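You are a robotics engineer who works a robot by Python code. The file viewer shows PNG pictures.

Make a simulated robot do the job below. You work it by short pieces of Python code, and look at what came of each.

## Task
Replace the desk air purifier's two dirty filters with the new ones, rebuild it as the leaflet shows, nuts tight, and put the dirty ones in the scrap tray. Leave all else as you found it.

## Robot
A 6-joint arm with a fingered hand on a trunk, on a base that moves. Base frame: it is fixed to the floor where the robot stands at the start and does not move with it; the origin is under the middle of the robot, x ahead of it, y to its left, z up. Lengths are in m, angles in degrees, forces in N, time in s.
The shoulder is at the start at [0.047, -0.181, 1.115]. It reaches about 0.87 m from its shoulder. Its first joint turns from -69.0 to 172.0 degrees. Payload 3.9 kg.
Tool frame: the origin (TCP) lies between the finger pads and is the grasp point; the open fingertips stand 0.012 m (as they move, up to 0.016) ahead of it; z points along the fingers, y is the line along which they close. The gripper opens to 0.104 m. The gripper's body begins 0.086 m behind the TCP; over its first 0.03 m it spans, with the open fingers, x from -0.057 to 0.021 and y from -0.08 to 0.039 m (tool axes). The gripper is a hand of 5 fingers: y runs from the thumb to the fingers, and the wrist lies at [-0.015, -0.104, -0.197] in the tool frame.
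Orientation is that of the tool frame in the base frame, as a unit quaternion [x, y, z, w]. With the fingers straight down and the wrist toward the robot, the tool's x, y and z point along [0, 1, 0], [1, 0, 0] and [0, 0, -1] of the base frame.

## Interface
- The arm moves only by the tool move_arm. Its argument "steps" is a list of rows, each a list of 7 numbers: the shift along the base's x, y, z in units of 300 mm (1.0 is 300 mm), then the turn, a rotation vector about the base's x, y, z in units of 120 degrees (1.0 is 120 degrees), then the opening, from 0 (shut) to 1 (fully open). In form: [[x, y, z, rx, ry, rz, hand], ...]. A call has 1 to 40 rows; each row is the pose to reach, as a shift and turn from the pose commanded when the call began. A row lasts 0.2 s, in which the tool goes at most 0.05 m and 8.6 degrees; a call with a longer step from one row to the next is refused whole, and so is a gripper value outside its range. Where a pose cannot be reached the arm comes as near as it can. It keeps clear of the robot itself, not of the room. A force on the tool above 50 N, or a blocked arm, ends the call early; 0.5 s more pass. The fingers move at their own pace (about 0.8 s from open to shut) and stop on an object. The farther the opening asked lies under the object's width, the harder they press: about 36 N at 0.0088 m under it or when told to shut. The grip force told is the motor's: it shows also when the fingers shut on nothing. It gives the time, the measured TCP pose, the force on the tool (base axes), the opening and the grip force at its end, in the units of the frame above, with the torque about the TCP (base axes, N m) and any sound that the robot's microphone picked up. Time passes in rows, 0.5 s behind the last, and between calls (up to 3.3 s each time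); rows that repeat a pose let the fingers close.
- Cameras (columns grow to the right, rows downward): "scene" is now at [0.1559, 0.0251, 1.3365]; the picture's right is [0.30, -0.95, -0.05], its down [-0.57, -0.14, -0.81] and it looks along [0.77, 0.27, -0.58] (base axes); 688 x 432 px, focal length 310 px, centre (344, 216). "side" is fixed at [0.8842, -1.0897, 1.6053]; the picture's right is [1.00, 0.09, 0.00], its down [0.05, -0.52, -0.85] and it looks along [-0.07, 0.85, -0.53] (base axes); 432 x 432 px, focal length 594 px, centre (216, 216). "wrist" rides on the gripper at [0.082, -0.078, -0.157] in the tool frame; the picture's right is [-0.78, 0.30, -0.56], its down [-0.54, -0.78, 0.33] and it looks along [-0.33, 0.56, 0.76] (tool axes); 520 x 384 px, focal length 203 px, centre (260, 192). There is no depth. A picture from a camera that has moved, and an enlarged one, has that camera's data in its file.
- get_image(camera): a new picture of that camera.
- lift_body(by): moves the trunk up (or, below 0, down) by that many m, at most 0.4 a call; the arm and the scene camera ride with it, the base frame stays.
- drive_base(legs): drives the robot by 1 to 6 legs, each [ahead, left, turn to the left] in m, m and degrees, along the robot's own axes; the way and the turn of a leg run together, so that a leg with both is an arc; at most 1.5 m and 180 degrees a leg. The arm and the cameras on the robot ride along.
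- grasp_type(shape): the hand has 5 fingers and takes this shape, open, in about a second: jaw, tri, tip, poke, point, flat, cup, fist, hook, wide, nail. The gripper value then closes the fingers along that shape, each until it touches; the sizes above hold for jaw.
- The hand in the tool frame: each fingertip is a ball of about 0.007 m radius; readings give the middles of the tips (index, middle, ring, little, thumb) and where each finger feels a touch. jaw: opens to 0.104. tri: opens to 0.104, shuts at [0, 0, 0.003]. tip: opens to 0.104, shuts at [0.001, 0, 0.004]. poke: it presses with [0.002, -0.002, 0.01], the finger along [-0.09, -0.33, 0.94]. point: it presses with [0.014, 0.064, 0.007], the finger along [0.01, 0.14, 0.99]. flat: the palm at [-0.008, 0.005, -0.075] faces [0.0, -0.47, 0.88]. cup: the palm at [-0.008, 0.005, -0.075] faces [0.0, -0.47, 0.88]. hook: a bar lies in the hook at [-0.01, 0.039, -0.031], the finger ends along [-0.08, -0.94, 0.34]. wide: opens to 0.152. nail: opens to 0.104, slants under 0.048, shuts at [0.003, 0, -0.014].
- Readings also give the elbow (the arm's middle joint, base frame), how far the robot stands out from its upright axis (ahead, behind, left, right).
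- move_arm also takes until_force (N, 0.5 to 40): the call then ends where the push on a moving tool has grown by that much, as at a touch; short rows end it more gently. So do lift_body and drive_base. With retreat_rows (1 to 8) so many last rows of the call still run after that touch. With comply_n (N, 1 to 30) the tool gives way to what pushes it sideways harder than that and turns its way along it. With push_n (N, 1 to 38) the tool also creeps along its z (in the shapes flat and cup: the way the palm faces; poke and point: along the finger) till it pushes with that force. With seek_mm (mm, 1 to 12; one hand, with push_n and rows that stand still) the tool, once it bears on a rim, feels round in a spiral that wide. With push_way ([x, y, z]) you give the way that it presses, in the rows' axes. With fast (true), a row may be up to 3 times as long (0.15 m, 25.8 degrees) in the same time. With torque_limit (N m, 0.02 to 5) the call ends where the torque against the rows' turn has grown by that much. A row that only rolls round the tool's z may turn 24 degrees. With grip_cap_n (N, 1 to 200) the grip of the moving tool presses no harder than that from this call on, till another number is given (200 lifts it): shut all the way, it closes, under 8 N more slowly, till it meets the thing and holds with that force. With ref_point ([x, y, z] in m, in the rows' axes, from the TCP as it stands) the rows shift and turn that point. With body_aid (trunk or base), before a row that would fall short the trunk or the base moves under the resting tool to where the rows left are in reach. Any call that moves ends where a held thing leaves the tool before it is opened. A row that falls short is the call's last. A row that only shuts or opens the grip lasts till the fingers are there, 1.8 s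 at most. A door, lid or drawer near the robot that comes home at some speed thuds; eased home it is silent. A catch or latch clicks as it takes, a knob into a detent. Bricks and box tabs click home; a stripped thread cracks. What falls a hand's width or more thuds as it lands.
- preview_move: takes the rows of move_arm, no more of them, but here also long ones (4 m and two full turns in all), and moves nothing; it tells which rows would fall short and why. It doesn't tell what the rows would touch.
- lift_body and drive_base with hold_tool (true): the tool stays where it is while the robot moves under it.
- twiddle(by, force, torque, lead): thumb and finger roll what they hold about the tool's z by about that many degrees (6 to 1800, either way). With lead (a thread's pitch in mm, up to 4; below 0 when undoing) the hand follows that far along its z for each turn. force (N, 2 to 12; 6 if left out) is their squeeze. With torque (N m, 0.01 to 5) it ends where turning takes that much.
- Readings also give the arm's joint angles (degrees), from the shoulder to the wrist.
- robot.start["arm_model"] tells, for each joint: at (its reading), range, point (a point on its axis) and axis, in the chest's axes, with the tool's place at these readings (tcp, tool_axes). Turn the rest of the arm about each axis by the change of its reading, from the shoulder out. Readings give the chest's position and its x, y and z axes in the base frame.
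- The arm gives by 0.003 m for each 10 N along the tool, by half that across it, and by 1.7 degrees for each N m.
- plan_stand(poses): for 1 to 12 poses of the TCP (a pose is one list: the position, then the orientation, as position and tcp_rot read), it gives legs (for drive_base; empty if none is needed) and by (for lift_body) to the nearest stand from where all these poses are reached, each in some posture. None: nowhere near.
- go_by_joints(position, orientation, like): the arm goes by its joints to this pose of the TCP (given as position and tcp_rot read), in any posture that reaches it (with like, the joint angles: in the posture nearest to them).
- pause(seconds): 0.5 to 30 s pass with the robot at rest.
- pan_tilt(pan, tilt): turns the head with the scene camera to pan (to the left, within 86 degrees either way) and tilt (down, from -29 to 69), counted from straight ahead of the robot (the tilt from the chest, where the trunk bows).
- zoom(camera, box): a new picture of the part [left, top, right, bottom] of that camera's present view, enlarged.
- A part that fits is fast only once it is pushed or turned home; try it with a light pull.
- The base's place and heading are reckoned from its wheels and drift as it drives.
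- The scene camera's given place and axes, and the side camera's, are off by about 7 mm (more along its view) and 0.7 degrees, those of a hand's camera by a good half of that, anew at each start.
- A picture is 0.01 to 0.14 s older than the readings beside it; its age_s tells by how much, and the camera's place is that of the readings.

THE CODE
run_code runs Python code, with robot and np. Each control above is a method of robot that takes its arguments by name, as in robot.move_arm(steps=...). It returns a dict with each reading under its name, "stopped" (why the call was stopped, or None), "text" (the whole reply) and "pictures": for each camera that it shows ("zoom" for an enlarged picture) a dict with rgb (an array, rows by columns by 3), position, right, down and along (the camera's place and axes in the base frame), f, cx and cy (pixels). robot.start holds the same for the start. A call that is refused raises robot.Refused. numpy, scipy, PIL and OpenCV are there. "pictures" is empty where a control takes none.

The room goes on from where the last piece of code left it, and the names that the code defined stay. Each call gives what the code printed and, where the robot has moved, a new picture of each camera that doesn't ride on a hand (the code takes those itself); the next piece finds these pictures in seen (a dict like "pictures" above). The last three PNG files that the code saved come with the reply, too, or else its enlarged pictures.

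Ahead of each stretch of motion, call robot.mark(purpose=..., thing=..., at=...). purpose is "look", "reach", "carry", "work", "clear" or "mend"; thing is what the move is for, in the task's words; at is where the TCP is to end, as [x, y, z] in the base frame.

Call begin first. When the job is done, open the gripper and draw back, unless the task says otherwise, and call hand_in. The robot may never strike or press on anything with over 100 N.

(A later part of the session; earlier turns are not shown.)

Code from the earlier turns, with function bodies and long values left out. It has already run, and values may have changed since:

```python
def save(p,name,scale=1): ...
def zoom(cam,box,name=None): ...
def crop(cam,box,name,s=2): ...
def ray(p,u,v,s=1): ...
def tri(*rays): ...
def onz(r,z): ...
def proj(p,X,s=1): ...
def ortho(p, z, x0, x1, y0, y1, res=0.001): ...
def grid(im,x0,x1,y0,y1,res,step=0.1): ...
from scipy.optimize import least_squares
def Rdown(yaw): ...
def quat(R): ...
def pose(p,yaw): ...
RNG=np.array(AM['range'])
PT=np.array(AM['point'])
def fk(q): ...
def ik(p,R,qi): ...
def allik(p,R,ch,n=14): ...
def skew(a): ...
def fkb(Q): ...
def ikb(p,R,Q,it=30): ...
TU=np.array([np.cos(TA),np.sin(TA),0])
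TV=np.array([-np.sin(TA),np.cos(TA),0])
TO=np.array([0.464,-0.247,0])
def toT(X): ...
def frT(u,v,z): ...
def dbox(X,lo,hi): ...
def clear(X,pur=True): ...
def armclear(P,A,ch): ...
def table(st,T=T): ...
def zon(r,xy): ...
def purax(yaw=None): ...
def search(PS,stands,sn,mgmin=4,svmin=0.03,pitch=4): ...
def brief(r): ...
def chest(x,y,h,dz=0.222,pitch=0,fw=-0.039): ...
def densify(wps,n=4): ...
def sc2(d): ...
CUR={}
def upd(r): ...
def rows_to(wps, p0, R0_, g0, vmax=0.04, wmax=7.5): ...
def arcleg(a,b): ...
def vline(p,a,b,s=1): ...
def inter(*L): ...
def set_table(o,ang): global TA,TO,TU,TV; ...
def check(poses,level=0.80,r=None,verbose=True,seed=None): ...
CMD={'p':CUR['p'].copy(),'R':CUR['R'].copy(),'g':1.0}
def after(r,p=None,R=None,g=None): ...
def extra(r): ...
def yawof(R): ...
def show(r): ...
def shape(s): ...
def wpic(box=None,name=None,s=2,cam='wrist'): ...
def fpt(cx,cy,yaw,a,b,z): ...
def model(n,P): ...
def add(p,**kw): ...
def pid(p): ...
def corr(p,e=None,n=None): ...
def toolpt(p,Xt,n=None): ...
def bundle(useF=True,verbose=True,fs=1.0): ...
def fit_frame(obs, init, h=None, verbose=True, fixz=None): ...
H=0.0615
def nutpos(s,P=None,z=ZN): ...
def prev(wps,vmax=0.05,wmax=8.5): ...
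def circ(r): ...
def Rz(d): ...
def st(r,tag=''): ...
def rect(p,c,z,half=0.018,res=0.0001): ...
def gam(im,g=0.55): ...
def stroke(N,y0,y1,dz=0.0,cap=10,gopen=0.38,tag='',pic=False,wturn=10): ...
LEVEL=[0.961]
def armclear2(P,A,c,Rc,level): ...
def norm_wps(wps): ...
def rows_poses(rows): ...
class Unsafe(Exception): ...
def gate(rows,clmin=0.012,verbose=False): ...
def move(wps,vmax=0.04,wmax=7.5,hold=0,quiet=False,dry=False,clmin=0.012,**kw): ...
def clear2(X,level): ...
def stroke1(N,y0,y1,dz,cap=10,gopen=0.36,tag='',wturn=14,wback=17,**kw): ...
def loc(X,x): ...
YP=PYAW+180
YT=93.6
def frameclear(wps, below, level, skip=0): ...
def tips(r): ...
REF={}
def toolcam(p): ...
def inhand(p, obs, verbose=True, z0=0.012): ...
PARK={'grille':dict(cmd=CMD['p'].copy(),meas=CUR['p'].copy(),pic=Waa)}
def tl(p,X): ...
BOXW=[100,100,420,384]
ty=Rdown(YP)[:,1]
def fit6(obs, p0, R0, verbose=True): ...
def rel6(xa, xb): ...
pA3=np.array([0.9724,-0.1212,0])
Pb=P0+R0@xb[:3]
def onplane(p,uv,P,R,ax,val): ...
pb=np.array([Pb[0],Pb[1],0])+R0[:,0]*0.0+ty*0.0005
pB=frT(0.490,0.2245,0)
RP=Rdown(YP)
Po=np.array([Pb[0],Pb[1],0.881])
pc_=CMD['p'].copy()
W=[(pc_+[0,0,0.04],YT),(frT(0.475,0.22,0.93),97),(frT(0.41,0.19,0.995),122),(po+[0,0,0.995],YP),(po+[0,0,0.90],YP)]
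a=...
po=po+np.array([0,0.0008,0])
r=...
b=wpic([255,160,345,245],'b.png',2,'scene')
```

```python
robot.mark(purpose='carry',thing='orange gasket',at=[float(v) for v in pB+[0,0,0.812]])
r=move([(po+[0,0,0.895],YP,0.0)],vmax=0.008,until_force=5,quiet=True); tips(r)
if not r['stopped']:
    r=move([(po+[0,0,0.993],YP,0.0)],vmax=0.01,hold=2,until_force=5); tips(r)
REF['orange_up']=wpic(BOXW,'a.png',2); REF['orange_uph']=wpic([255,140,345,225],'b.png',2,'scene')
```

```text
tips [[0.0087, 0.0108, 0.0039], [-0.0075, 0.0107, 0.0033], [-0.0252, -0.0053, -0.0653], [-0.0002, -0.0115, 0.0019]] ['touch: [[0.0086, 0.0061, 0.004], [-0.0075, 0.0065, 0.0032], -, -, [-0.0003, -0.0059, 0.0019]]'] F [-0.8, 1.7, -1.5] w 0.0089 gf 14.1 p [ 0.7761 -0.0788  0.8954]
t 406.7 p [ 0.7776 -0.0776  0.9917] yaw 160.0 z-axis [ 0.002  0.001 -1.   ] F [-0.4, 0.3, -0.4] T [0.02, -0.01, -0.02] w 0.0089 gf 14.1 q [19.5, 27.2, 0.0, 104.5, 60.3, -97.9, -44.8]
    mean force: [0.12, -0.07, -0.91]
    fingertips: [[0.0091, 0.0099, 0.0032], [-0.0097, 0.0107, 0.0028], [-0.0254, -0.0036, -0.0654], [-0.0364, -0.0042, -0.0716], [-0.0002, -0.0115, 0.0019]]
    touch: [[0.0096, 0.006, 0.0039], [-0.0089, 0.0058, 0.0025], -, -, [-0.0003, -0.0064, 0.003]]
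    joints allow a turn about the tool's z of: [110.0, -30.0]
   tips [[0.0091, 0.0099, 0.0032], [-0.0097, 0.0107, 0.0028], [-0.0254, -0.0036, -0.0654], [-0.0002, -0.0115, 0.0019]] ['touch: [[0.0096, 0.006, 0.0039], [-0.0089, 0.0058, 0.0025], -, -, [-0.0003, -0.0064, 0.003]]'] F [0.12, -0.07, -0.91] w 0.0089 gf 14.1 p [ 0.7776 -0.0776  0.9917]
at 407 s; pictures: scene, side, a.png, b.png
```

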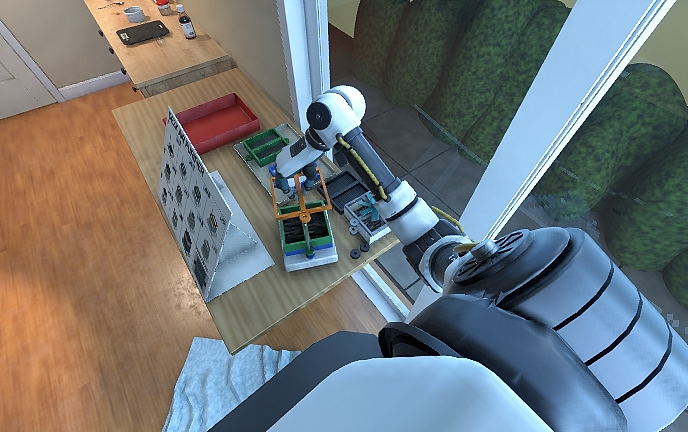

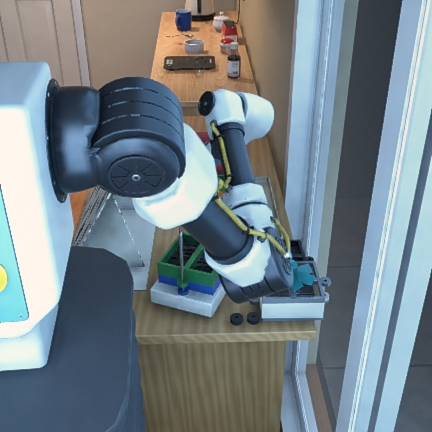

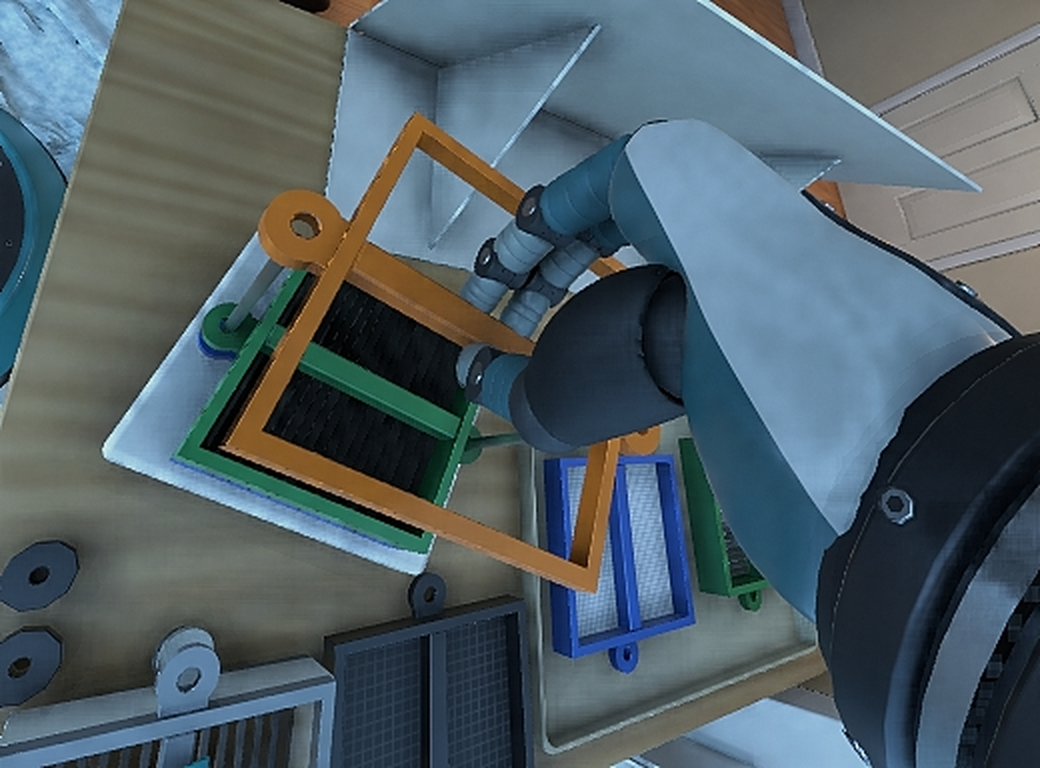

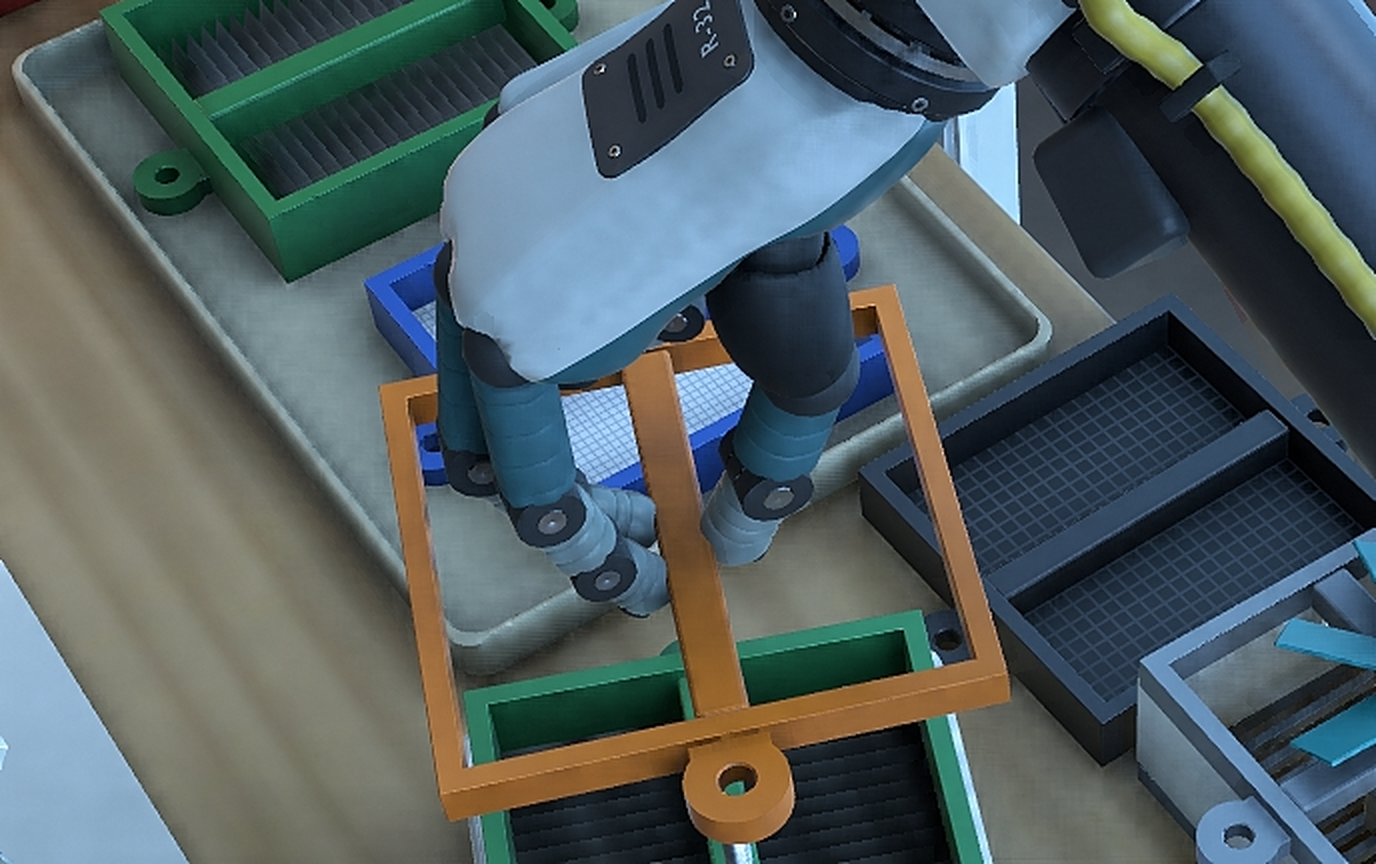

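```python
LEVEL[0]=0.871
W=[(frT(0.39,0.185,0.995),125),(frT(0.465,0.225,0.985),97),(frT(0.491,0.230,0.92),YT),(pB+[0,0,0.824],YT)]
print(frameclear(W,0.009,0.871))
if move(W,vmax=0.035,wmax=6.5,dry=True):
    r=move(W,vmax=0.035,wmax=6.5,quiet=True); tips(r)
    a0=wpic(BOXW,'c.png',2)
    r=move([(pB+[0,0,0.806],YT)],vmax=0.004,until_force=3); tips(r)
    a=wpic(BOXW,'a.png',2); b=wpic([300,150,400,240],'b.png',2,'scene')
```

```text
0.008277777777777726
True err 0.0000 cl 0.044 mg 20.8 sv 0.076 | every row is in reach 17 rows
   tips [[0.0091, 0.0099, 0.0032], [-0.0082, 0.0105, 0.0027], [-0.0254, -0.0036, -0.0654], [0.0008, -0.0116, 0.0019]] ['touch: [[0.0092, 0.0063, 0.0031], [-0.0079, 0.0055, 0.0027], -, -, [0.001, -0.0062, 0.0029]]'] F [-0.5, -0.2, -0.9] w 0.0088 gf 13.8 p [0.9562 0.0096 0.8236]
t 412.2 p [0.9593 0.0099 0.8104] yaw 93.3 z-axis [ 0.004 -0.006 -1.   ] F [-0.5, 0.7, 0.6] T [0.0, 0.0, 0.01] w 0.0091 gf 13.8 q [22.3, 25.4, 0.0, 58.7, 30.7, -47.6, -12.6]
    fingertips: [[0.0077, 0.0099, 0.0033], [-0.0096, 0.0095, 0.0026], [-0.0254, -0.0036, -0.0654], [-0.0364, -0.0042, -0.0716], [-0.0005, -0.0128, 0.0023]]
    touch: [[0.0075, 0.0062, 0.0045], [-0.0092, 0.0045, 0.003], -, -, [-0.0003, -0.007, 0.0013]]
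    joints allow a turn about the tool's z of: [90.0, -30.0]
    stopped in row 5: the force on the tool changed by as much as was asked; the commanded pose now lies on the row's line, as far along as the tool got
   tips [[0.0077, 0.0099, 0.0033], [-0.0096, 0.0095, 0.0026], [-0.0254, -0.0036, -0.0654], [-0.0005, -0.0128, 0.0023]] ['touch: [[0.0075, 0.0062, 0.0045], [-0.0092, 0.0045, 0.003], -, -, [-0.0003, -0.007, 0.0013]]'] F [-0.5, 0.7, 0.6] w 0.0091 gf 13.8 p [0.9593 0.0099 0.8104]
at 412 s; pictures: scene, side, c.png, a.png, b.png
```

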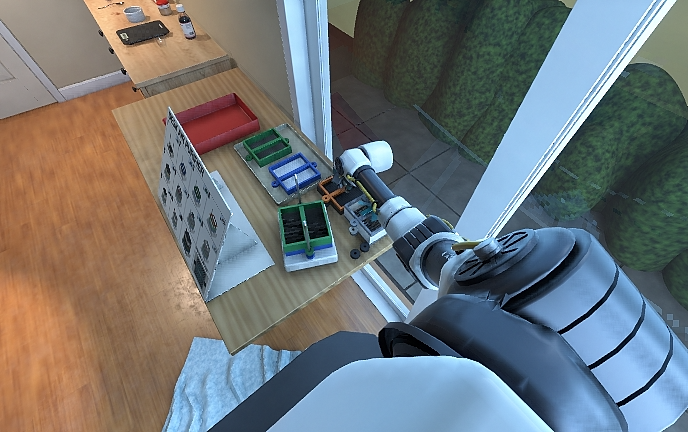

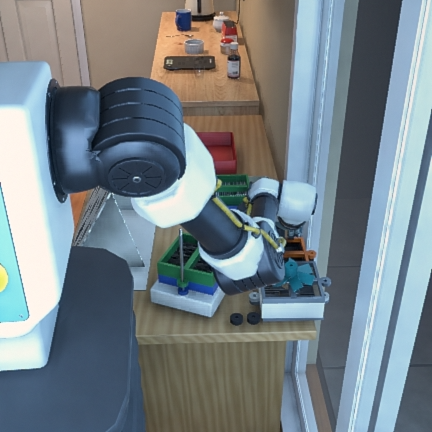

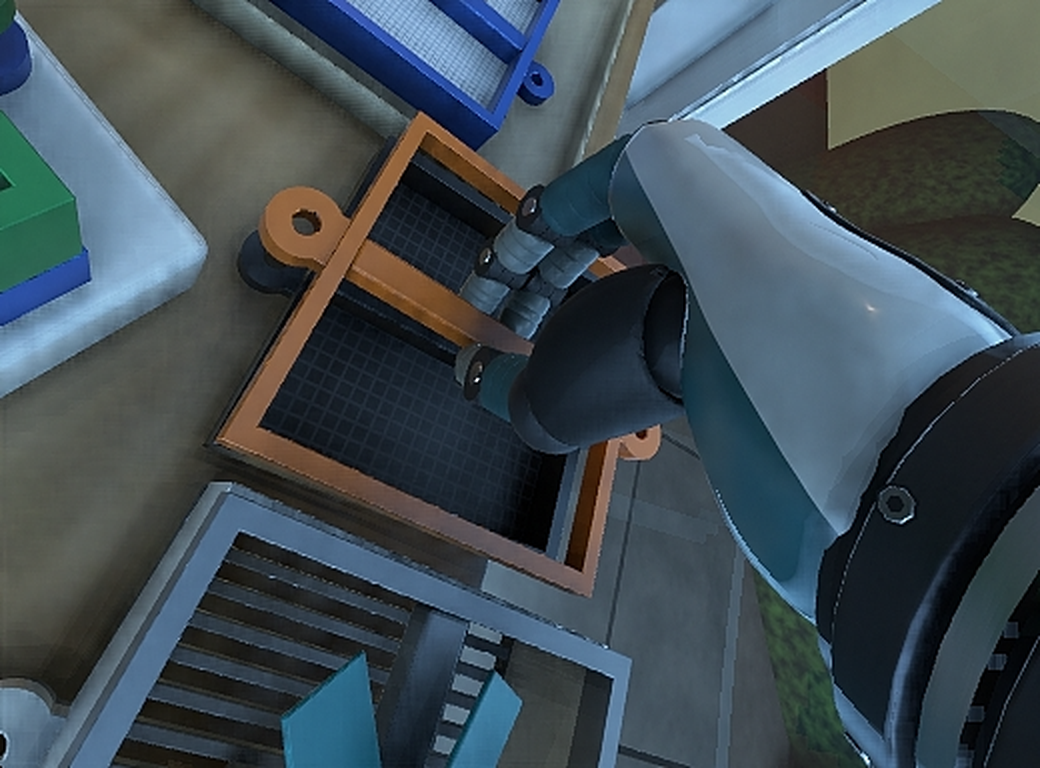

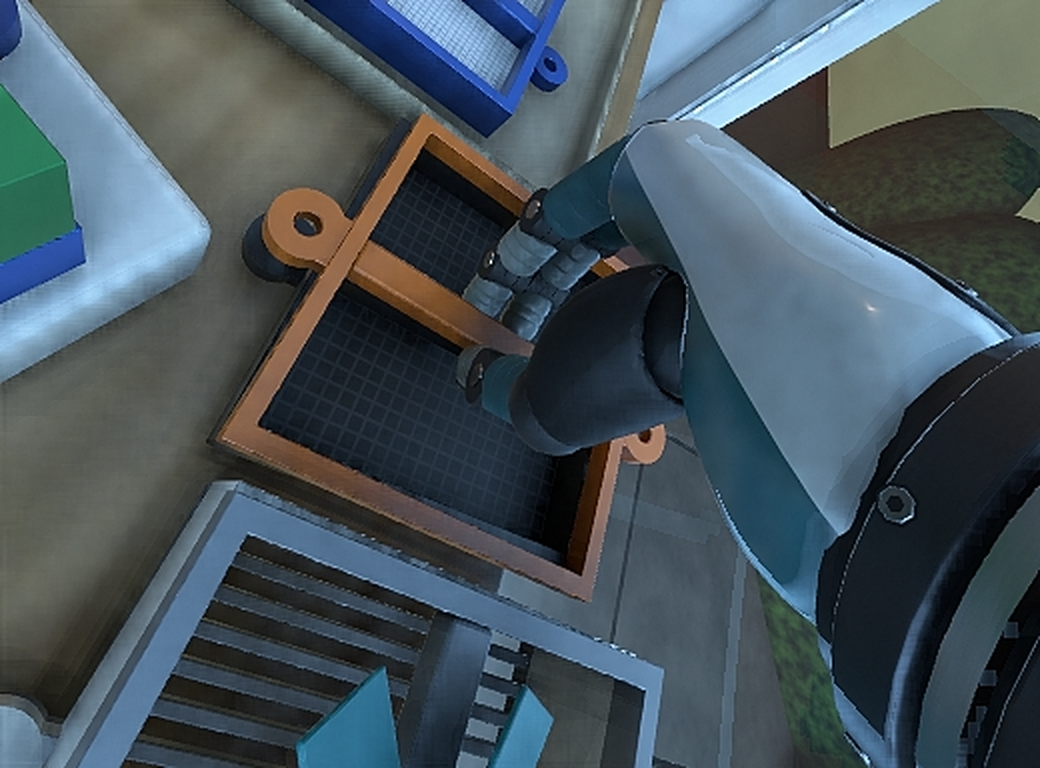

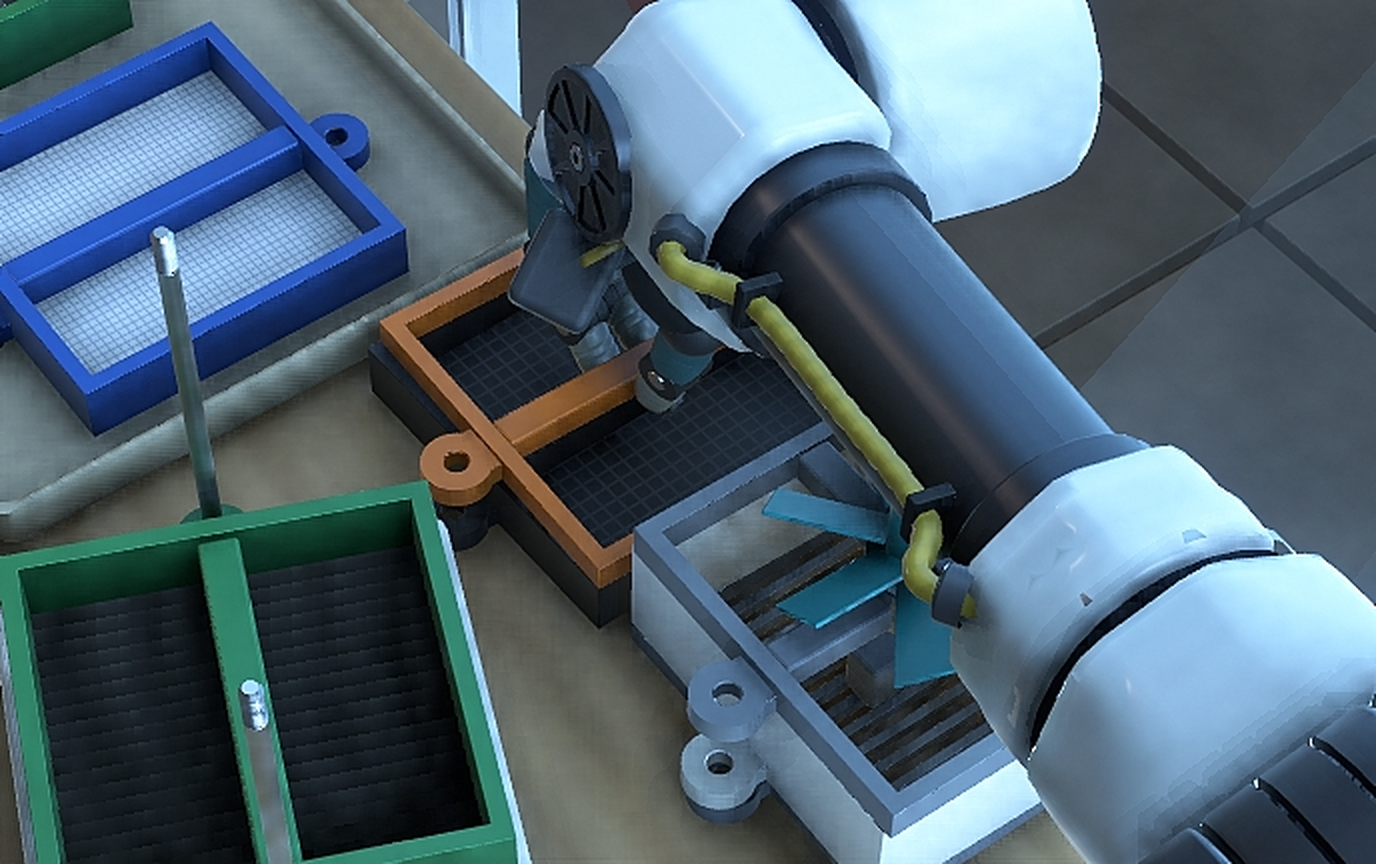

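```python
PARK['orange']=dict(cmd=CMD['p'].copy(),yaw=yawof(CMD['R']),meas=CUR['p'].copy(),pic=a)
print(r['text'])
print(toT(np.array([0.569,-0.573,0])), TO, TU, TV)
print(toT(np.array(r['chest position'])), toT(np.array(r['elbow'])))
print(RNG, PT)
a=wpic(None,'a.png',2,'scene'); b=wpic([0,200,432,432],'b.png',2,'side')
```

```text
t: 412.2
position: [0.9593, 0.0099, 0.8104]
tcp_rot: [-0.029, 1.0, -0.003, 0.002]
contact_force: [-0.5, 0.7, 0.6]
wrist_torque: [0.0, 0.0, 0.01]
gripper_width: 0.0091
gripper_force: 13.8
shape: tri
fingertips: [[0.0077, 0.0099, 0.0033], [-0.0096, 0.0095, 0.0026], [-0.0254, -0.0036, -0.0654], [-0.0364, -0.0042, -0.0716], [-0.0005, -0.0128, 0.0023]]
touch: [[0.0075, 0.0062, 0.0045], [-0.0092, 0.0045, 0.003], -, -, [-0.0003, -0.007, 0.0013]]
joint angles: [22.3, 25.4, 0.0, 58.7, 30.7, -47.6, -12.6]
elbow: [0.8721, -0.3828, 1.0808]
joints allow a turn about the tool's z of: [90.0, -30.0]
trunk travel left (down, up): [-0.448, 0.009]
robot x, y, heading: [0.5691, -0.5729, 96.7]
stands out: [0.58, 0.306, 0.284, 0.52]
chest position: [0.5773, -0.5982, 1.3443]
chest axes: [[-0.121, 0.9927, -0.0015], [-0.9926, -0.121, 0.0036], [0.0034, 0.002, 1.0]]
head pan, tilt: [-40.1, 55.1]
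stops so far: 3
stopped in row 5: the force on the tool changed by as much as was asked; the commanded pose now lies on the row's line, as far along as the tool got
[ 0.0649 -0.3337  0.    ] [ 0.4833 -0.244   0.    ] [0.998  0.0628 0.    ] [-0.0628  0.998   0.    ]
[ 0.0716 -0.3594  1.3443] [ 0.3793 -0.1629  1.0808]
[[ -66.  170.]
 [ -23.  147.]
 [   0.    0.]
 [   2.  144.]
 [-164.  164.]
 [-115.  115.]
 [-172.  172.]] [[ 0.038  -0.1076  0.0013]
 [ 0.038  -0.1773  0.0015]
 [ 0.0454 -0.245   0.0737]
 [ 0.0924 -0.4032  0.239 ]
 [ 0.1932 -0.4148  0.2409]
 [ 0.4015 -0.4572  0.2076]
 [ 0.4405 -0.4574  0.1689]]
at 412 s; pictures: a.png, b.png
```

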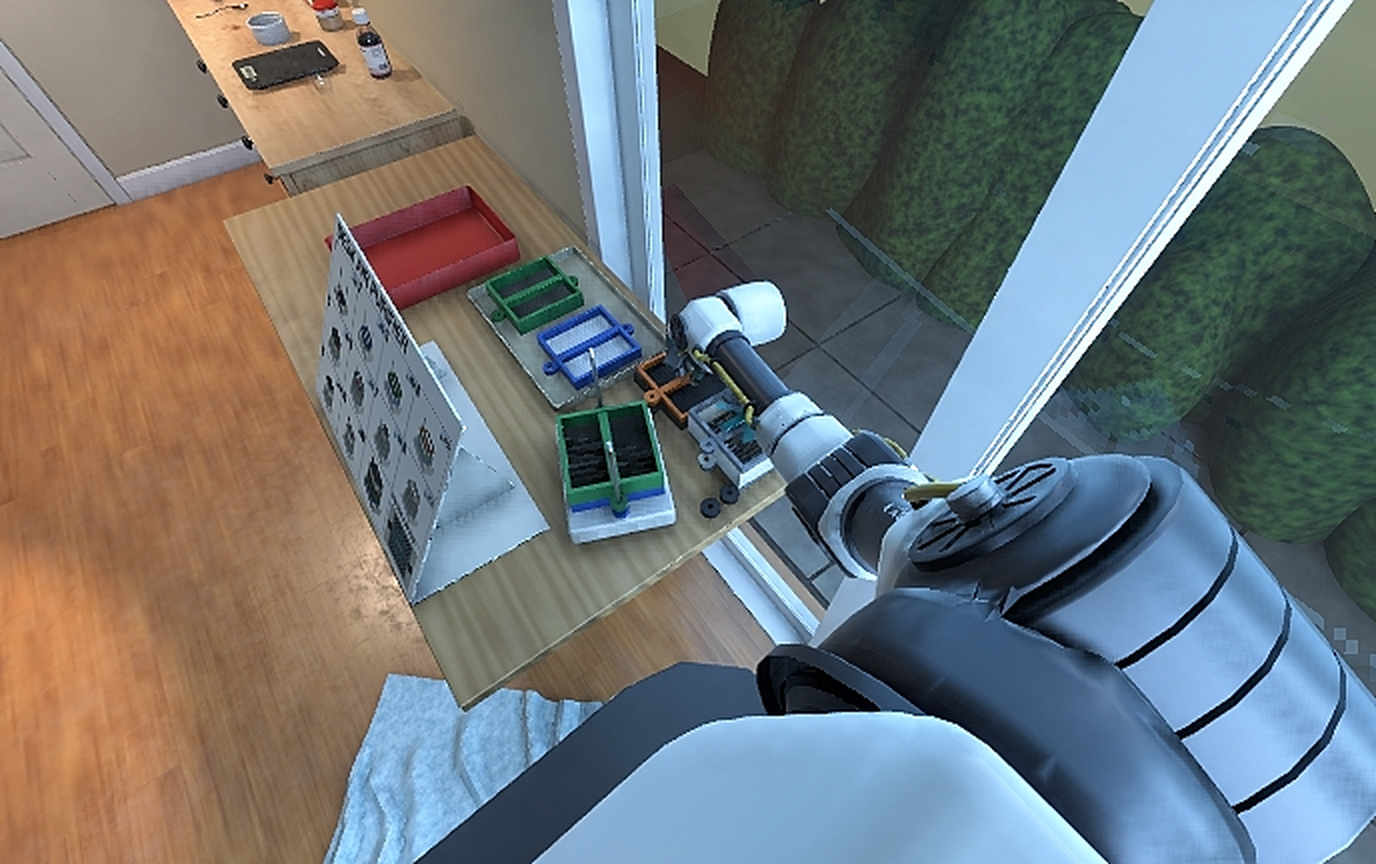

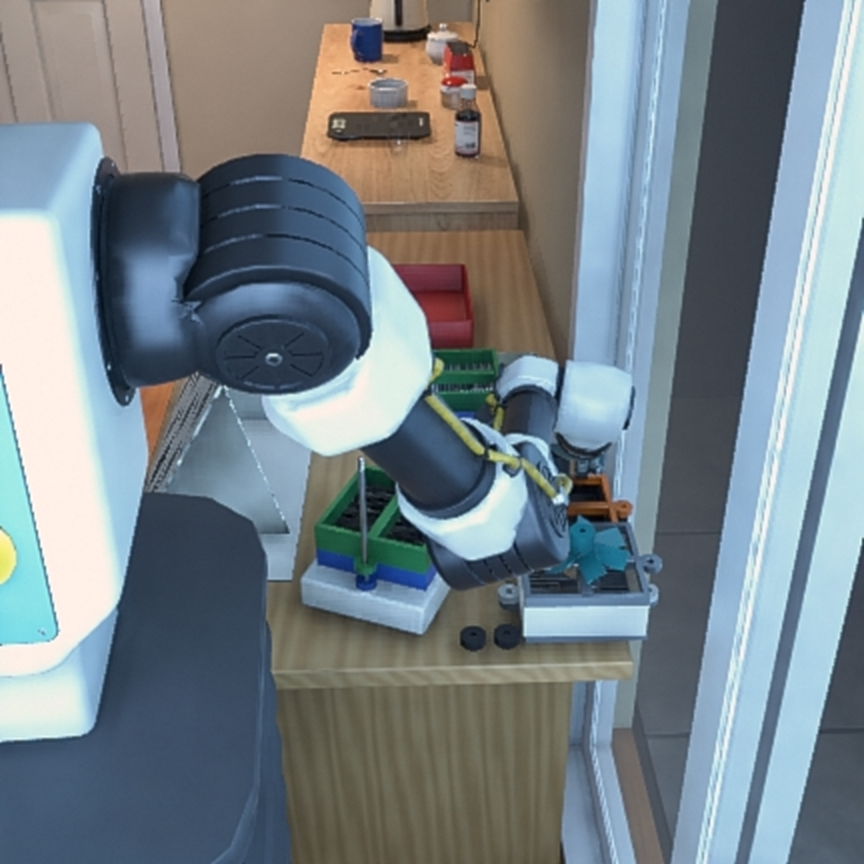

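```python
g1=wpic([235,115,335,205],'a.png',2,'scene'); g2=wpic([185,235,305,360],'b.png',2,'scene')
```

```text
at 412 s; pictures: a.png, b.png
```

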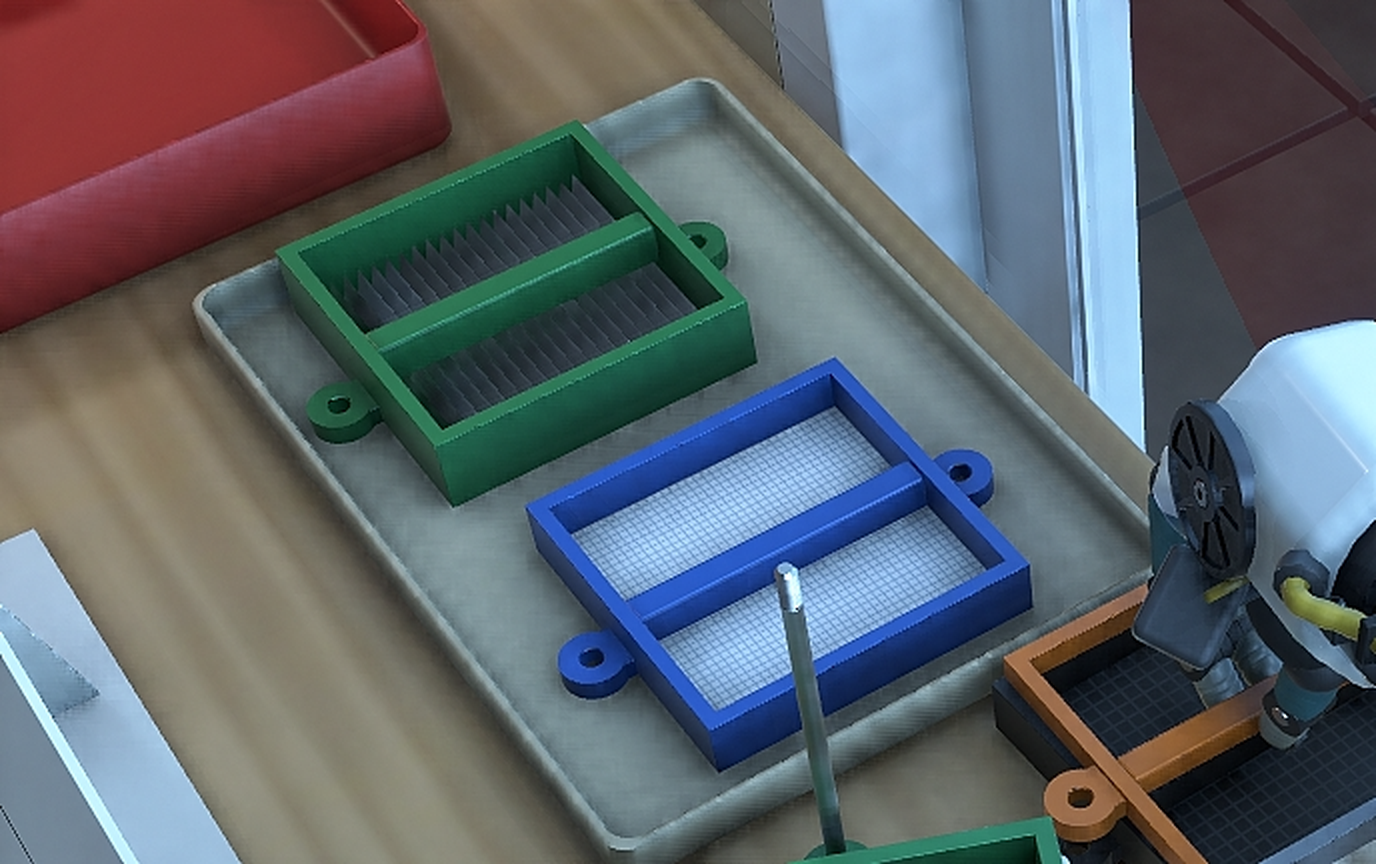

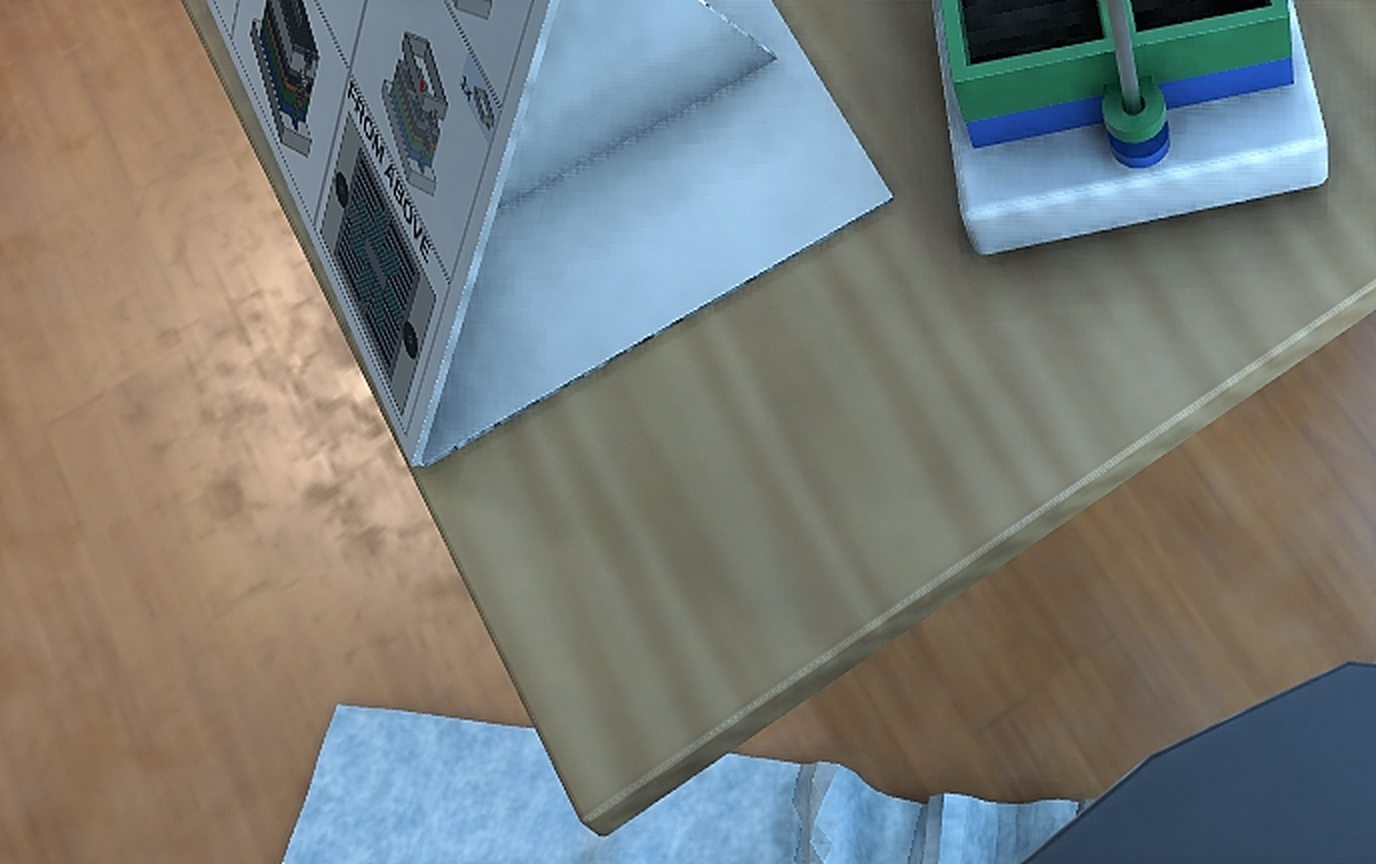

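```python
def frame4(p,uvs,z,init,fixz=True,verbose=True):
    # corners (H,H),(H,-H),(-H,-H),(-H,H) in tool-like axes; returns centre and hand yaw
    C=[(H,H),(H,-H),(-H,-H),(-H,H)]
    def f(x):
        zz=z if fixz else x[3]
        return np.concatenate([proj(corr(p),np.array([x[0],x[1],zz])+Rdown(x[2])@np.array([c[0],c[1],0]),2)-np.array(uv) for c,uv in zip(C,uvs) if uv is not None])
    s=least_squares(f,[init[0],init[1],init[2],z],x_scale=[.001,.001,1,.001])
    if verbose: print(s.x.round(4),'table',toT(np.r_[s.x[:2],0])[:2].round(4),'res',s.fun.round(1))
    return s.x
for fz in (False,True):
    NB=frame4(g1,[(527,509),(716,729),(1029,565),(835,358)],0.806,[0.863,0.161,93],fz)
    NG=frame4(g1,[(276,250),(438,447),(746,300),(579,121)],0.815,[0.84,0.318,93],fz)
I3=np.eye(3); Z3=np.zeros(3)
for nm,uv,z in [('foot front',(422,466),0.782),('foot back',(892,198),0.783),('table corner',(590,826),0.781),('table edge',(1376,283),0.781),('base corner',(975,254),0.782),('base corner',(1327,184),0.782)]:
    print(nm,toT(onplane(g2,uv,Z3,I3,2,z)).round(3))
for nm,uv,z in [('red near corner',(447,140),0.782),('red near',(0,335),0.782),('red rim',(424,36),0.83)]:
    print(nm,toT(onplane(g1,uv,Z3,I3,2,z)).round(3))
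```

```text
[ 0.8648  0.1643 94.0415  0.8009] table [0.4063 0.3836] res [ 1.2 -0.6 -1.4  1.3  0.9 -1.9 -0.7  1.3]
[ 0.8399  0.3195 93.744   0.8118] table [0.3913 0.54  ] res [ 1.1  0.7 -1.  -0.8  1.3  0.9 -1.3 -0.7]
[ 0.863   0.1596 94.0422  0.806 ] table [0.4043 0.379 ] res [-0.5 -1.  -1.8  2.5  2.7 -1.9 -0.3 -0.1]
[ 0.8389  0.3158 93.7445  0.815 ] table [0.39   0.5364] res [ 0.   0.4 -1.3 -0.1  2.3  0.9 -1.  -1.4]
foot front [0.004 0.143 0.782]
foot back [0.192 0.137 0.783]
table corner [ 0.001 -0.005  0.781]
table edge [ 0.324 -0.003  0.781]
base corner [0.207 0.097 0.782]
base corner [0.333 0.042 0.782]
red near corner [0.42  0.657 0.782]
red near [0.236 0.655 0.782]
red rim [0.421 0.656 0.83 ]
at 412 s; pictures: none, as the robot has not moved
```

```python
import itertools
def standsT(us,vs,hs,dzs=(0.222,)):
    out=[]
    for u,v,h,dz in itertools.product(us,vs,hs,dzs):
        p=frT(u,v,0); out.append((p[0],p[1],h,dz))
    return out
ST=standsT(np.arange(-0.20,0.121,0.02),np.arange(-0.42,-0.119,0.02),np.arange(60,141,5))
STa=np.array(ST); STt=toT(np.c_[STa[:,:2],np.zeros(len(ST))])
def trunk_gap(ST):
    out=[]
    pts=np.array([[0.15,0.09],[0.12,0.125],[0.15,-0.09],[0.12,-0.125],[0.15,0],[0,0.125],[0,-0.125],[-0.12,-0.125],[0.15,0.045],[0.15,-0.045],[0.06,-0.125]])
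    for x,y,h,dz in ST:
        t=np.radians(h); Rz=np.array([[np.cos(t),-np.sin(t)],[np.sin(t),np.cos(t)]])
        X=toT(np.c_[pts@Rz.T+[x,y],np.full(len(pts),0.76)]); out.append(dbox(X,[0,0,0.7],[0.55,1.1,0.8]).min())
    return np.array(out)
TG=trunk_gap(ST)
pP=pb.copy()
PS={'Plo':(pP+[0,0,0.838],YP,0.82),'Phi':(pP+[0,0,1.012],YP,0.82),'nb':(np.r_[NB[:2],0.802],94,0.82),'ng':(np.r_[NG[:2],0.812],93.7,0.841),
    'C1':(frT(0.10,0.06,0.805),93.6,0.82),'C2':(frT(0.13,0.045,0.805),183.6,0.82),'C3':(frT(0.12,0.045,0.805),160,0.82),'C4':(frT(0.11,0.05,0.805),125,0.82),
    'A':(pA3+[0,0,0.80],93,0.9),'A2':(pA3+[0,0,0.87],93,0.9),'B':(pB+[0,0,0.80],93.6,0.87)}
SR=search(PS,ST,'down')
for k,o in SR.items():
    ok=(o['score']>0.3)&(TG>0.025); print(k,ok.sum())
def best(keys,SR,n=8,extra=None):
    s=np.min([SR[k]['score'] for k in keys],0); s=np.where(TG>0.025,s,-2)
    if extra is not None: s=np.where(extra,s,-2)
    for i in np.argsort(-s)[:n]:
        print('  u %.2f v %.2f h %.0f  score %.2f gap %.3f'%(STt[i,0],STt[i,1],STa[i,2],s[i],TG[i]),{k:(round(SR[k]['cl'][i],3),int(SR[k]['mg'][i]),round(SR[k]['sv'][i],3)) for k in keys})
for keys in (['Plo','Phi','nb'],['Plo','Phi','ng'],['Plo','Phi','nb','ng'],['Plo','Phi','nb','ng','A','A2','B']):
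    print(keys); best(keys,SR,5)
```

```text
Plo 1901
Phi 1200
nb 236
ng 15
C1 1989
C2 0
C3 2626
C4 2352
A 1526
A2 1516
B 990
['Plo', 'Phi', 'nb']
  u 0.04 v -0.22 h 90  score 0.57 gap 0.067 {'Plo': (np.float64(0.049), 29, np.float64(0.109)), 'Phi': (np.float64(0.062), 19, np.float64(0.067)), 'nb': (np.float64(0.017), 29, np.float64(0.036))}
  u -0.00 v -0.20 h 90  score 0.56 gap 0.050 {'Plo': (np.float64(0.049), 33, np.float64(0.103)), 'Phi': (np.float64(0.037), 21, np.float64(0.052)), 'nb': (np.float64(0.017), 33, np.float64(0.041))}
  u -0.00 v -0.18 h 85  score 0.54 gap 0.032 {'Plo': (np.float64(0.049), 27, np.float64(0.107)), 'Phi': (np.float64(0.076), 20, np.float64(0.063)), 'nb': (np.float64(0.016), 33, np.float64(0.046))}
  u 0.04 v -0.20 h 85  score 0.53 gap 0.045 {'Plo': (np.float64(0.049), 24, np.float64(0.111)), 'Phi': (np.float64(0.104), 10, np.float64(0.071)), 'nb': (np.float64(0.016), 28, np.float64(0.042))}
  u -0.04 v -0.18 h 90  score 0.48 gap 0.033 {'Plo': (np.float64(0.049), 37, np.float64(0.094)), 'Phi': (np.float64(0.027), 23, np.float64(0.029)), 'nb': (np.float64(0.02), 34, np.float64(0.038))}
['Plo', 'Phi', 'ng']
  u -0.00 v -0.38 h 105  score -1.00 gap 0.215 {'Plo': (np.float64(0.049), 38, np.float64(0.073)), 'Phi': (np.float64(0.085), 28, np.float64(0.072)), 'ng': (np.float64(0.042), 0, np.float64(0.038))}
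  u -0.00 v -0.40 h 115  score -1.00 gap 0.228 {'Plo': (np.float64(0.049), 47, np.float64(0.067)), 'Phi': (np.float64(0.03), 49, np.float64(0.031)), 'ng': (np.float64(0.025), 0, np.float64(0.035))}
  u -0.00 v -0.40 h 120  score -1.00 gap 0.226 {'Plo': (np.float64(0.049), 56, np.float64(0.063)), 'Phi': (np.float64(0.047), 39, np.float64(0.004)), 'ng': (np.float64(0.013), 0, np.float64(0.032))}
  u -0.00 v -0.40 h 125  score -1.00 gap 0.225 {'Plo': (np.float64(0.049), 49, np.float64(0.056)), 'Phi': (np.float64(0.091), 34, np.float64(0.006)), 'ng': (np.float64(0.001), 0, np.float64(0.029))}
  u -0.00 v -0.40 h 130  score -1.00 gap 0.226 {'Plo': (np.float64(0.049), 0, np.float64(0.04)), 'Phi': (np.float64(0.09), 0, np.float64(0.001)), 'ng': (np.float64(-0.009), 0, np.float64(0.026))}
['Plo', 'Phi', 'nb', 'ng']
  u -0.00 v -0.38 h 105  score -1.00 gap 0.215 {'Plo': (np.float64(0.049), 38, np.float64(0.073)), 'Phi': (np.float64(0.085), 28, np.float64(0.072)), 'nb': (np.float64(-0.007), 0, np.float64(0.034)), 'ng': (np.float64(0.042), 0, np.float64(0.038))}
  u -0.00 v -0.40 h 115  score -1.00 gap 0.228 {'Plo': (np.float64(0.049), 47, np.float64(0.067)), 'Phi': (np.float64(0.03), 49, np.float64(0.031)), 'nb': (np.float64(-0.02), 0, np.float64(0.03)), 'ng': (np.float64(0.025), 0, np.float64(0.035))}
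  u -0.00 v -0.40 h 120  score -1.00 gap 0.226 {'Plo': (np.float64(0.049), 56, np.float64(0.063)), 'Phi': (np.float64(0.047), 39, np.float64(0.004)), 'nb': (np.float64(-0.021), 0, np.float64(0.027)), 'ng': (np.float64(0.013), 0, np.float64(0.032))}
  u -0.00 v -0.40 h 125  score -1.00 gap 0.225 {'Plo': (np.float64(0.049), 49, np.float64(0.056)), 'Phi': (np.float64(0.091), 34, np.float64(0.006)), 'nb': (np.float64(-0.021), 5, np.float64(0.033)), 'ng': (np.float64(0.001), 0, np.float64(0.029))}
  u -0.00 v -0.40 h 130  score -1.00 gap 0.226 {'Plo': (np.float64(0.049), 0, np.float64(0.04)), 'Phi': (np.float64(0.09), 0, np.float64(0.001)), 'nb': (np.float64(-0.019), 30, np.float64(0.029)), 'ng': (np.float64(-0.009), 0, np.float64(0.026))}
['Plo', 'Phi', 'nb', 'ng', 'A', 'A2', 'B']
  u -0.02 v -0.22 h 115  score -1.00 gap 0.048 {'Plo': (np.float64(0.026), 0, np.float64(0.013)), 'Phi': (np.float64(0.055), 19, np.float64(0.038)), 'nb': (np.float64(0.004), 56, np.float64(0.055)), 'ng': (np.float64(0.063), 0, np.float64(0.028)), 'A': (np.float64(0.02), 15, np.float64(0.039)), 'A2': (np.float64(0.021), 0, np.float64(0.004)), 'B': (np.float64(0.045), 26, np.float64(0.021))}
  u -0.02 v -0.24 h 130  score -1.00 gap 0.069 {'Plo': (np.float64(-0.003), 2, np.float64(0.004)), 'Phi': (np.float64(0.054), 0, np.float64(0.001)), 'nb': (np.float64(0.002), 44, np.float64(0.031)), 'ng': (np.float64(0.03), 30, np.float64(0.028)), 'A': (np.float64(-0.021), 12, np.float64(0.024)), 'A2': (np.float64(0.03), 6, np.float64(0.03)), 'B': (np.float64(0.048), 0, np.float64(0.028))}
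  u -0.02 v -0.24 h 135  score -1.00 gap 0.068 {'Plo': (np.float64(-0.036), 0, np.float64(0.021)), 'Phi': (np.float64(-0.003), 0, np.float64(0.008)), 'nb': (np.float64(-0.003), 32, np.float64(0.02)), 'ng': (np.float64(0.043), 9, np.float64(0.029)), 'A': (np.float64(0.013), 3, np.float64(0.032)), 'A2': (np.float64(0.024), 4, np.float64(0.034)), 'B': (np.float64(0.052), 0, np.float64(0.03))}
  u -0.02 v -0.24 h 140  score -1.00 gap 0.070 {'Plo': (np.float64(-0.045), 17, np.float64(0.011)), 'Phi': (np.float64(0.071), 0, np.float64(0.02)), 'nb': (np.float64(0.053), 26, np.float64(0.021)), 'ng': (np.float64(0.044), 30, np.float64(0.03)), 'A': (np.float64(0.011), 0, np.float64(0.006)), 'A2': (np.float64(0.041), 7, np.float64(0.015)), 'B': (np.float64(-0.009), 0, np.float64(0.004))}
  u -0.02 v -0.22 h 60  score -1.00 gap 0.047 {'Plo': (np.float64(0.049), 15, np.float64(0.082)), 'Phi': (np.float64(0.126), 0, np.float64(0.119)), 'nb': (np.float64(0.031), 1, np.float64(0.045)), 'ng': (np.float64(0.046), 0, np.float64(0.047)), 'A': (np.float64(0.04), 33, np.float64(0.09)), 'A2': (np.float64(0.04), 34, np.float64(0.112)), 'B': (np.float64(0.058), 0, np.float64(0.034))}
at 412 s; pictures: none, as the robot has not moved
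```

```python
_chest0=chest
def chest(x,y,h,dz=0.222,pitch=0,fw=None):
    return _chest0(x,y,h,dz,0,-0.039*(dz/0.222)**2 if fw is None else fw)
ST=standsT(np.arange(-0.24,0.161,0.02),np.arange(-0.30,0.021,0.02),np.arange(40,151,5),(0.222,0.16,0.10))
TG=trunk_gap(ST); ST=[s for s,g in zip(ST,TG) if g>0.02]; TG=TG[TG>0.02]
STa=np.array(ST); STt=toT(np.c_[STa[:,:2],np.zeros(len(ST))]); print(len(ST))
def best(keys,SR,n=8,extra=None):
    s=np.min([SR[k]['score'] for k in keys],0)
    if extra is not None: s=np.where(extra,s,-2)
    for i in np.argsort(-s)[:n]:
        if s[i]<=-1: break
        print('  u %.2f v %.2f h %.0f dz %.2f score %.2f gap %.3f'%(STt[i,0],STt[i,1],STa[i,2],STa[i,3],s[i],TG[i]),' '.join('%s:(%.3f,%d,%.3f)'%(k,SR[k]['cl'][i],SR[k]['mg'][i],SR[k]['sv'][i]) for k in keys), SR[keys[-1]]['Q'][i].round(0))
PS2={k:PS[k] for k in ('Plo','Phi','nb','ng')}
SRS={}
for sn in ('down','downflip','up'):
    SRS[sn]=search(PS2,ST,sn); print('==',sn)
    for keys in (['ng'],['nb'],['nb','ng'],['Plo','Phi','nb','ng']):
        print(keys); best(keys,SRS[sn],4)
```

```text
13527
== down
['ng']
  u 0.16 v -0.20 h 130 dz 0.16 score 1.27 gap 0.026 ng:(0.040,65,0.076) [  9.  44.   0.  67.  28. -49.  28.]
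  u 0.16 v -0.22 h 130 dz 0.10 score 1.20 gap 0.046 ng:(0.046,60,0.072) [  8.  51.   0.  74.  33. -55.  30.]
  u 0.14 v -0.20 h 130 dz 0.16 score 1.18 gap 0.026 ng:(0.037,64,0.071) [  8.  46.   0.  66.  31. -47.  26.]
  u 0.16 v -0.20 h 125 dz 0.10 score 1.17 gap 0.025 ng:(0.035,55,0.085) [ 13.  44.   0.  77.  27. -60.  26.]
['nb']
  u -0.18 v -0.02 h 95 dz 0.22 score 0.86 gap 0.057 nb:(0.026,59,0.051) [  3.  48.   0.  61.  70. -40. -32.]
  u -0.18 v 0.00 h 95 dz 0.22 score 0.85 gap 0.055 nb:(0.027,62,0.051) [ -3.  50.   0.  66.  72. -37. -29.]
  u -0.20 v 0.02 h 90 dz 0.22 score 0.85 gap 0.068 nb:(0.025,57,0.052) [  6.  46.   0.  60.  71. -43. -38.]
  u -0.18 v -0.04 h 95 dz 0.22 score 0.82 gap 0.057 nb:(0.026,53,0.049) [  9.  45.   0.  56.  68. -42. -35.]
['nb', 'ng']
  u 0.08 v -0.20 h 135 dz 0.22 score 0.54 gap 0.027 nb:(0.022,23,0.035) ng:(0.051,38,0.033) [ 13.  47.   0.  40.  46. -32.   7.]
  u -0.16 v 0.00 h 105 dz 0.22 score 0.43 gap 0.037 nb:(0.027,34,0.026) ng:(0.014,35,0.027) [ 23.  44.   0.  38.  64. -41. -36.]
  u 0.10 v -0.22 h 140 dz 0.22 score 0.42 gap 0.047 nb:(0.017,19,0.030) ng:(0.058,33,0.025) [ 12.  49.   0.  36.  49. -30.   8.]
  u 0.08 v -0.24 h 130 dz 0.16 score 0.39 gap 0.066 nb:(0.012,22,0.023) ng:(0.021,36,0.032) [ 27.  46.   0.  38.  41. -41.   1.]
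['Plo', 'Phi', 'nb', 'ng']
== downflip
['ng']
  u -0.16 v 0.02 h 105 dz 0.16 score 0.95 gap 0.037 ng:(0.030,40,0.057) [  0.  58.   0.  44. -84.  38. 131.]
  u -0.14 v 0.00 h 110 dz 0.16 score 0.94 gap 0.020 ng:(0.046,37,0.056) [ -9.  61.   0.  47. -77.  33. 135.]
  u -0.14 v -0.02 h 110 dz 0.16 score 0.88 gap 0.020 ng:(0.034,38,0.053) [  0.  59.   0.  41. -83.  37. 133.]
  u -0.14 v 0.02 h 110 dz 0.16 score 0.87 gap 0.020 ng:(0.062,37,0.052) [-18.  64.   0.  52. -70.  29. 135.]
['nb']
  u 0.02 v -0.18 h 85 dz 0.16 score 1.31 gap 0.025 nb:(0.052,19,0.079) [  29.   22.    0.   55. -144.   53.  152.]
  u -0.06 v -0.20 h 95 dz 0.10 score 1.29 gap 0.048 nb:(0.039,19,0.077) [  25.   43.    0.   55. -125.   54.  153.]
  u -0.00 v -0.22 h 85 dz 0.10 score 1.26 gap 0.069 nb:(0.039,18,0.083) [  37.   24.    0.   54. -145.   59.  153.]
  u -0.00 v -0.18 h 90 dz 0.16 score 1.25 gap 0.030 nb:(0.056,18,0.076) [  25.   30.    0.   56. -137.   51.  153.]
['nb', 'ng']
  u -0.14 v -0.04 h 100 dz 0.16 score 0.42 gap 0.022 nb:(0.057,38,0.050) ng:(0.013,22,0.039) [  31.   45.    0.   25. -108.   44.  125.]
  u -0.14 v -0.06 h 105 dz 0.16 score 0.41 gap 0.029 nb:(0.057,35,0.038) ng:(0.012,16,0.030) [  31.   49.    0.   18. -102.   43.  121.]
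  u -0.16 v 0.00 h 100 dz 0.16 score 0.39 gap 0.036 nb:(0.056,29,0.029) ng:(0.012,31,0.051) [  20.   50.    0.   34. -101.   45.  128.]
  u -0.14 v -0.04 h 105 dz 0.16 score 0.35 gap 0.023 nb:(0.056,24,0.021) ng:(0.018,27,0.045) [ 21.  51.   0.  30. -99.  43. 128.]
['Plo', 'Phi', 'nb', 'ng']
== up
['ng']
  u -0.12 v -0.04 h 135 dz 0.22 score 0.43 gap 0.026 ng:(0.076,30,0.026) [-36.  56.   0.  35. -16.  23.  99.]
  u -0.00 v -0.16 h 150 dz 0.22 score 0.38 gap 0.023 ng:(0.083,21,0.023) [-29.  55.   0.  24. -24.  22. 114.]
  u -0.14 v -0.02 h 135 dz 0.22 score 0.38 gap 0.027 ng:(0.071,27,0.023) [-39.  56.   0.  35.  -8.  24.  93.]
  u -0.18 v -0.02 h 125 dz 0.16 score 0.37 gap 0.058 ng:(0.040,30,0.022) [-35.  65.   0.  36. -22.  30. 104.]
['nb']
  u -0.22 v 0.00 h 115 dz 0.22 score 0.51 gap 0.089 nb:(0.018,32,0.031) [-33.  55.   0.  36. -19.  33.  84.]
  u -0.20 v 0.00 h 115 dz 0.22 score 0.49 gap 0.077 nb:(0.021,25,0.029) [-41.  57.   0.  47. -11.  25.  82.]
  u -0.00 v -0.28 h 145 dz 0.22 score 0.48 gap 0.109 nb:(0.055,31,0.029) [-34.  56.   0.  36. -23.  16. 113.]
  u -0.22 v 0.02 h 115 dz 0.22 score 0.48 gap 0.076 nb:(0.015,25,0.029) [-41.  56.   0.  43.  -9.  29.  79.]
['nb', 'ng']
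['Plo', 'Phi', 'nb', 'ng']
at 412 s; pictures: none, as the robot has not moved
```

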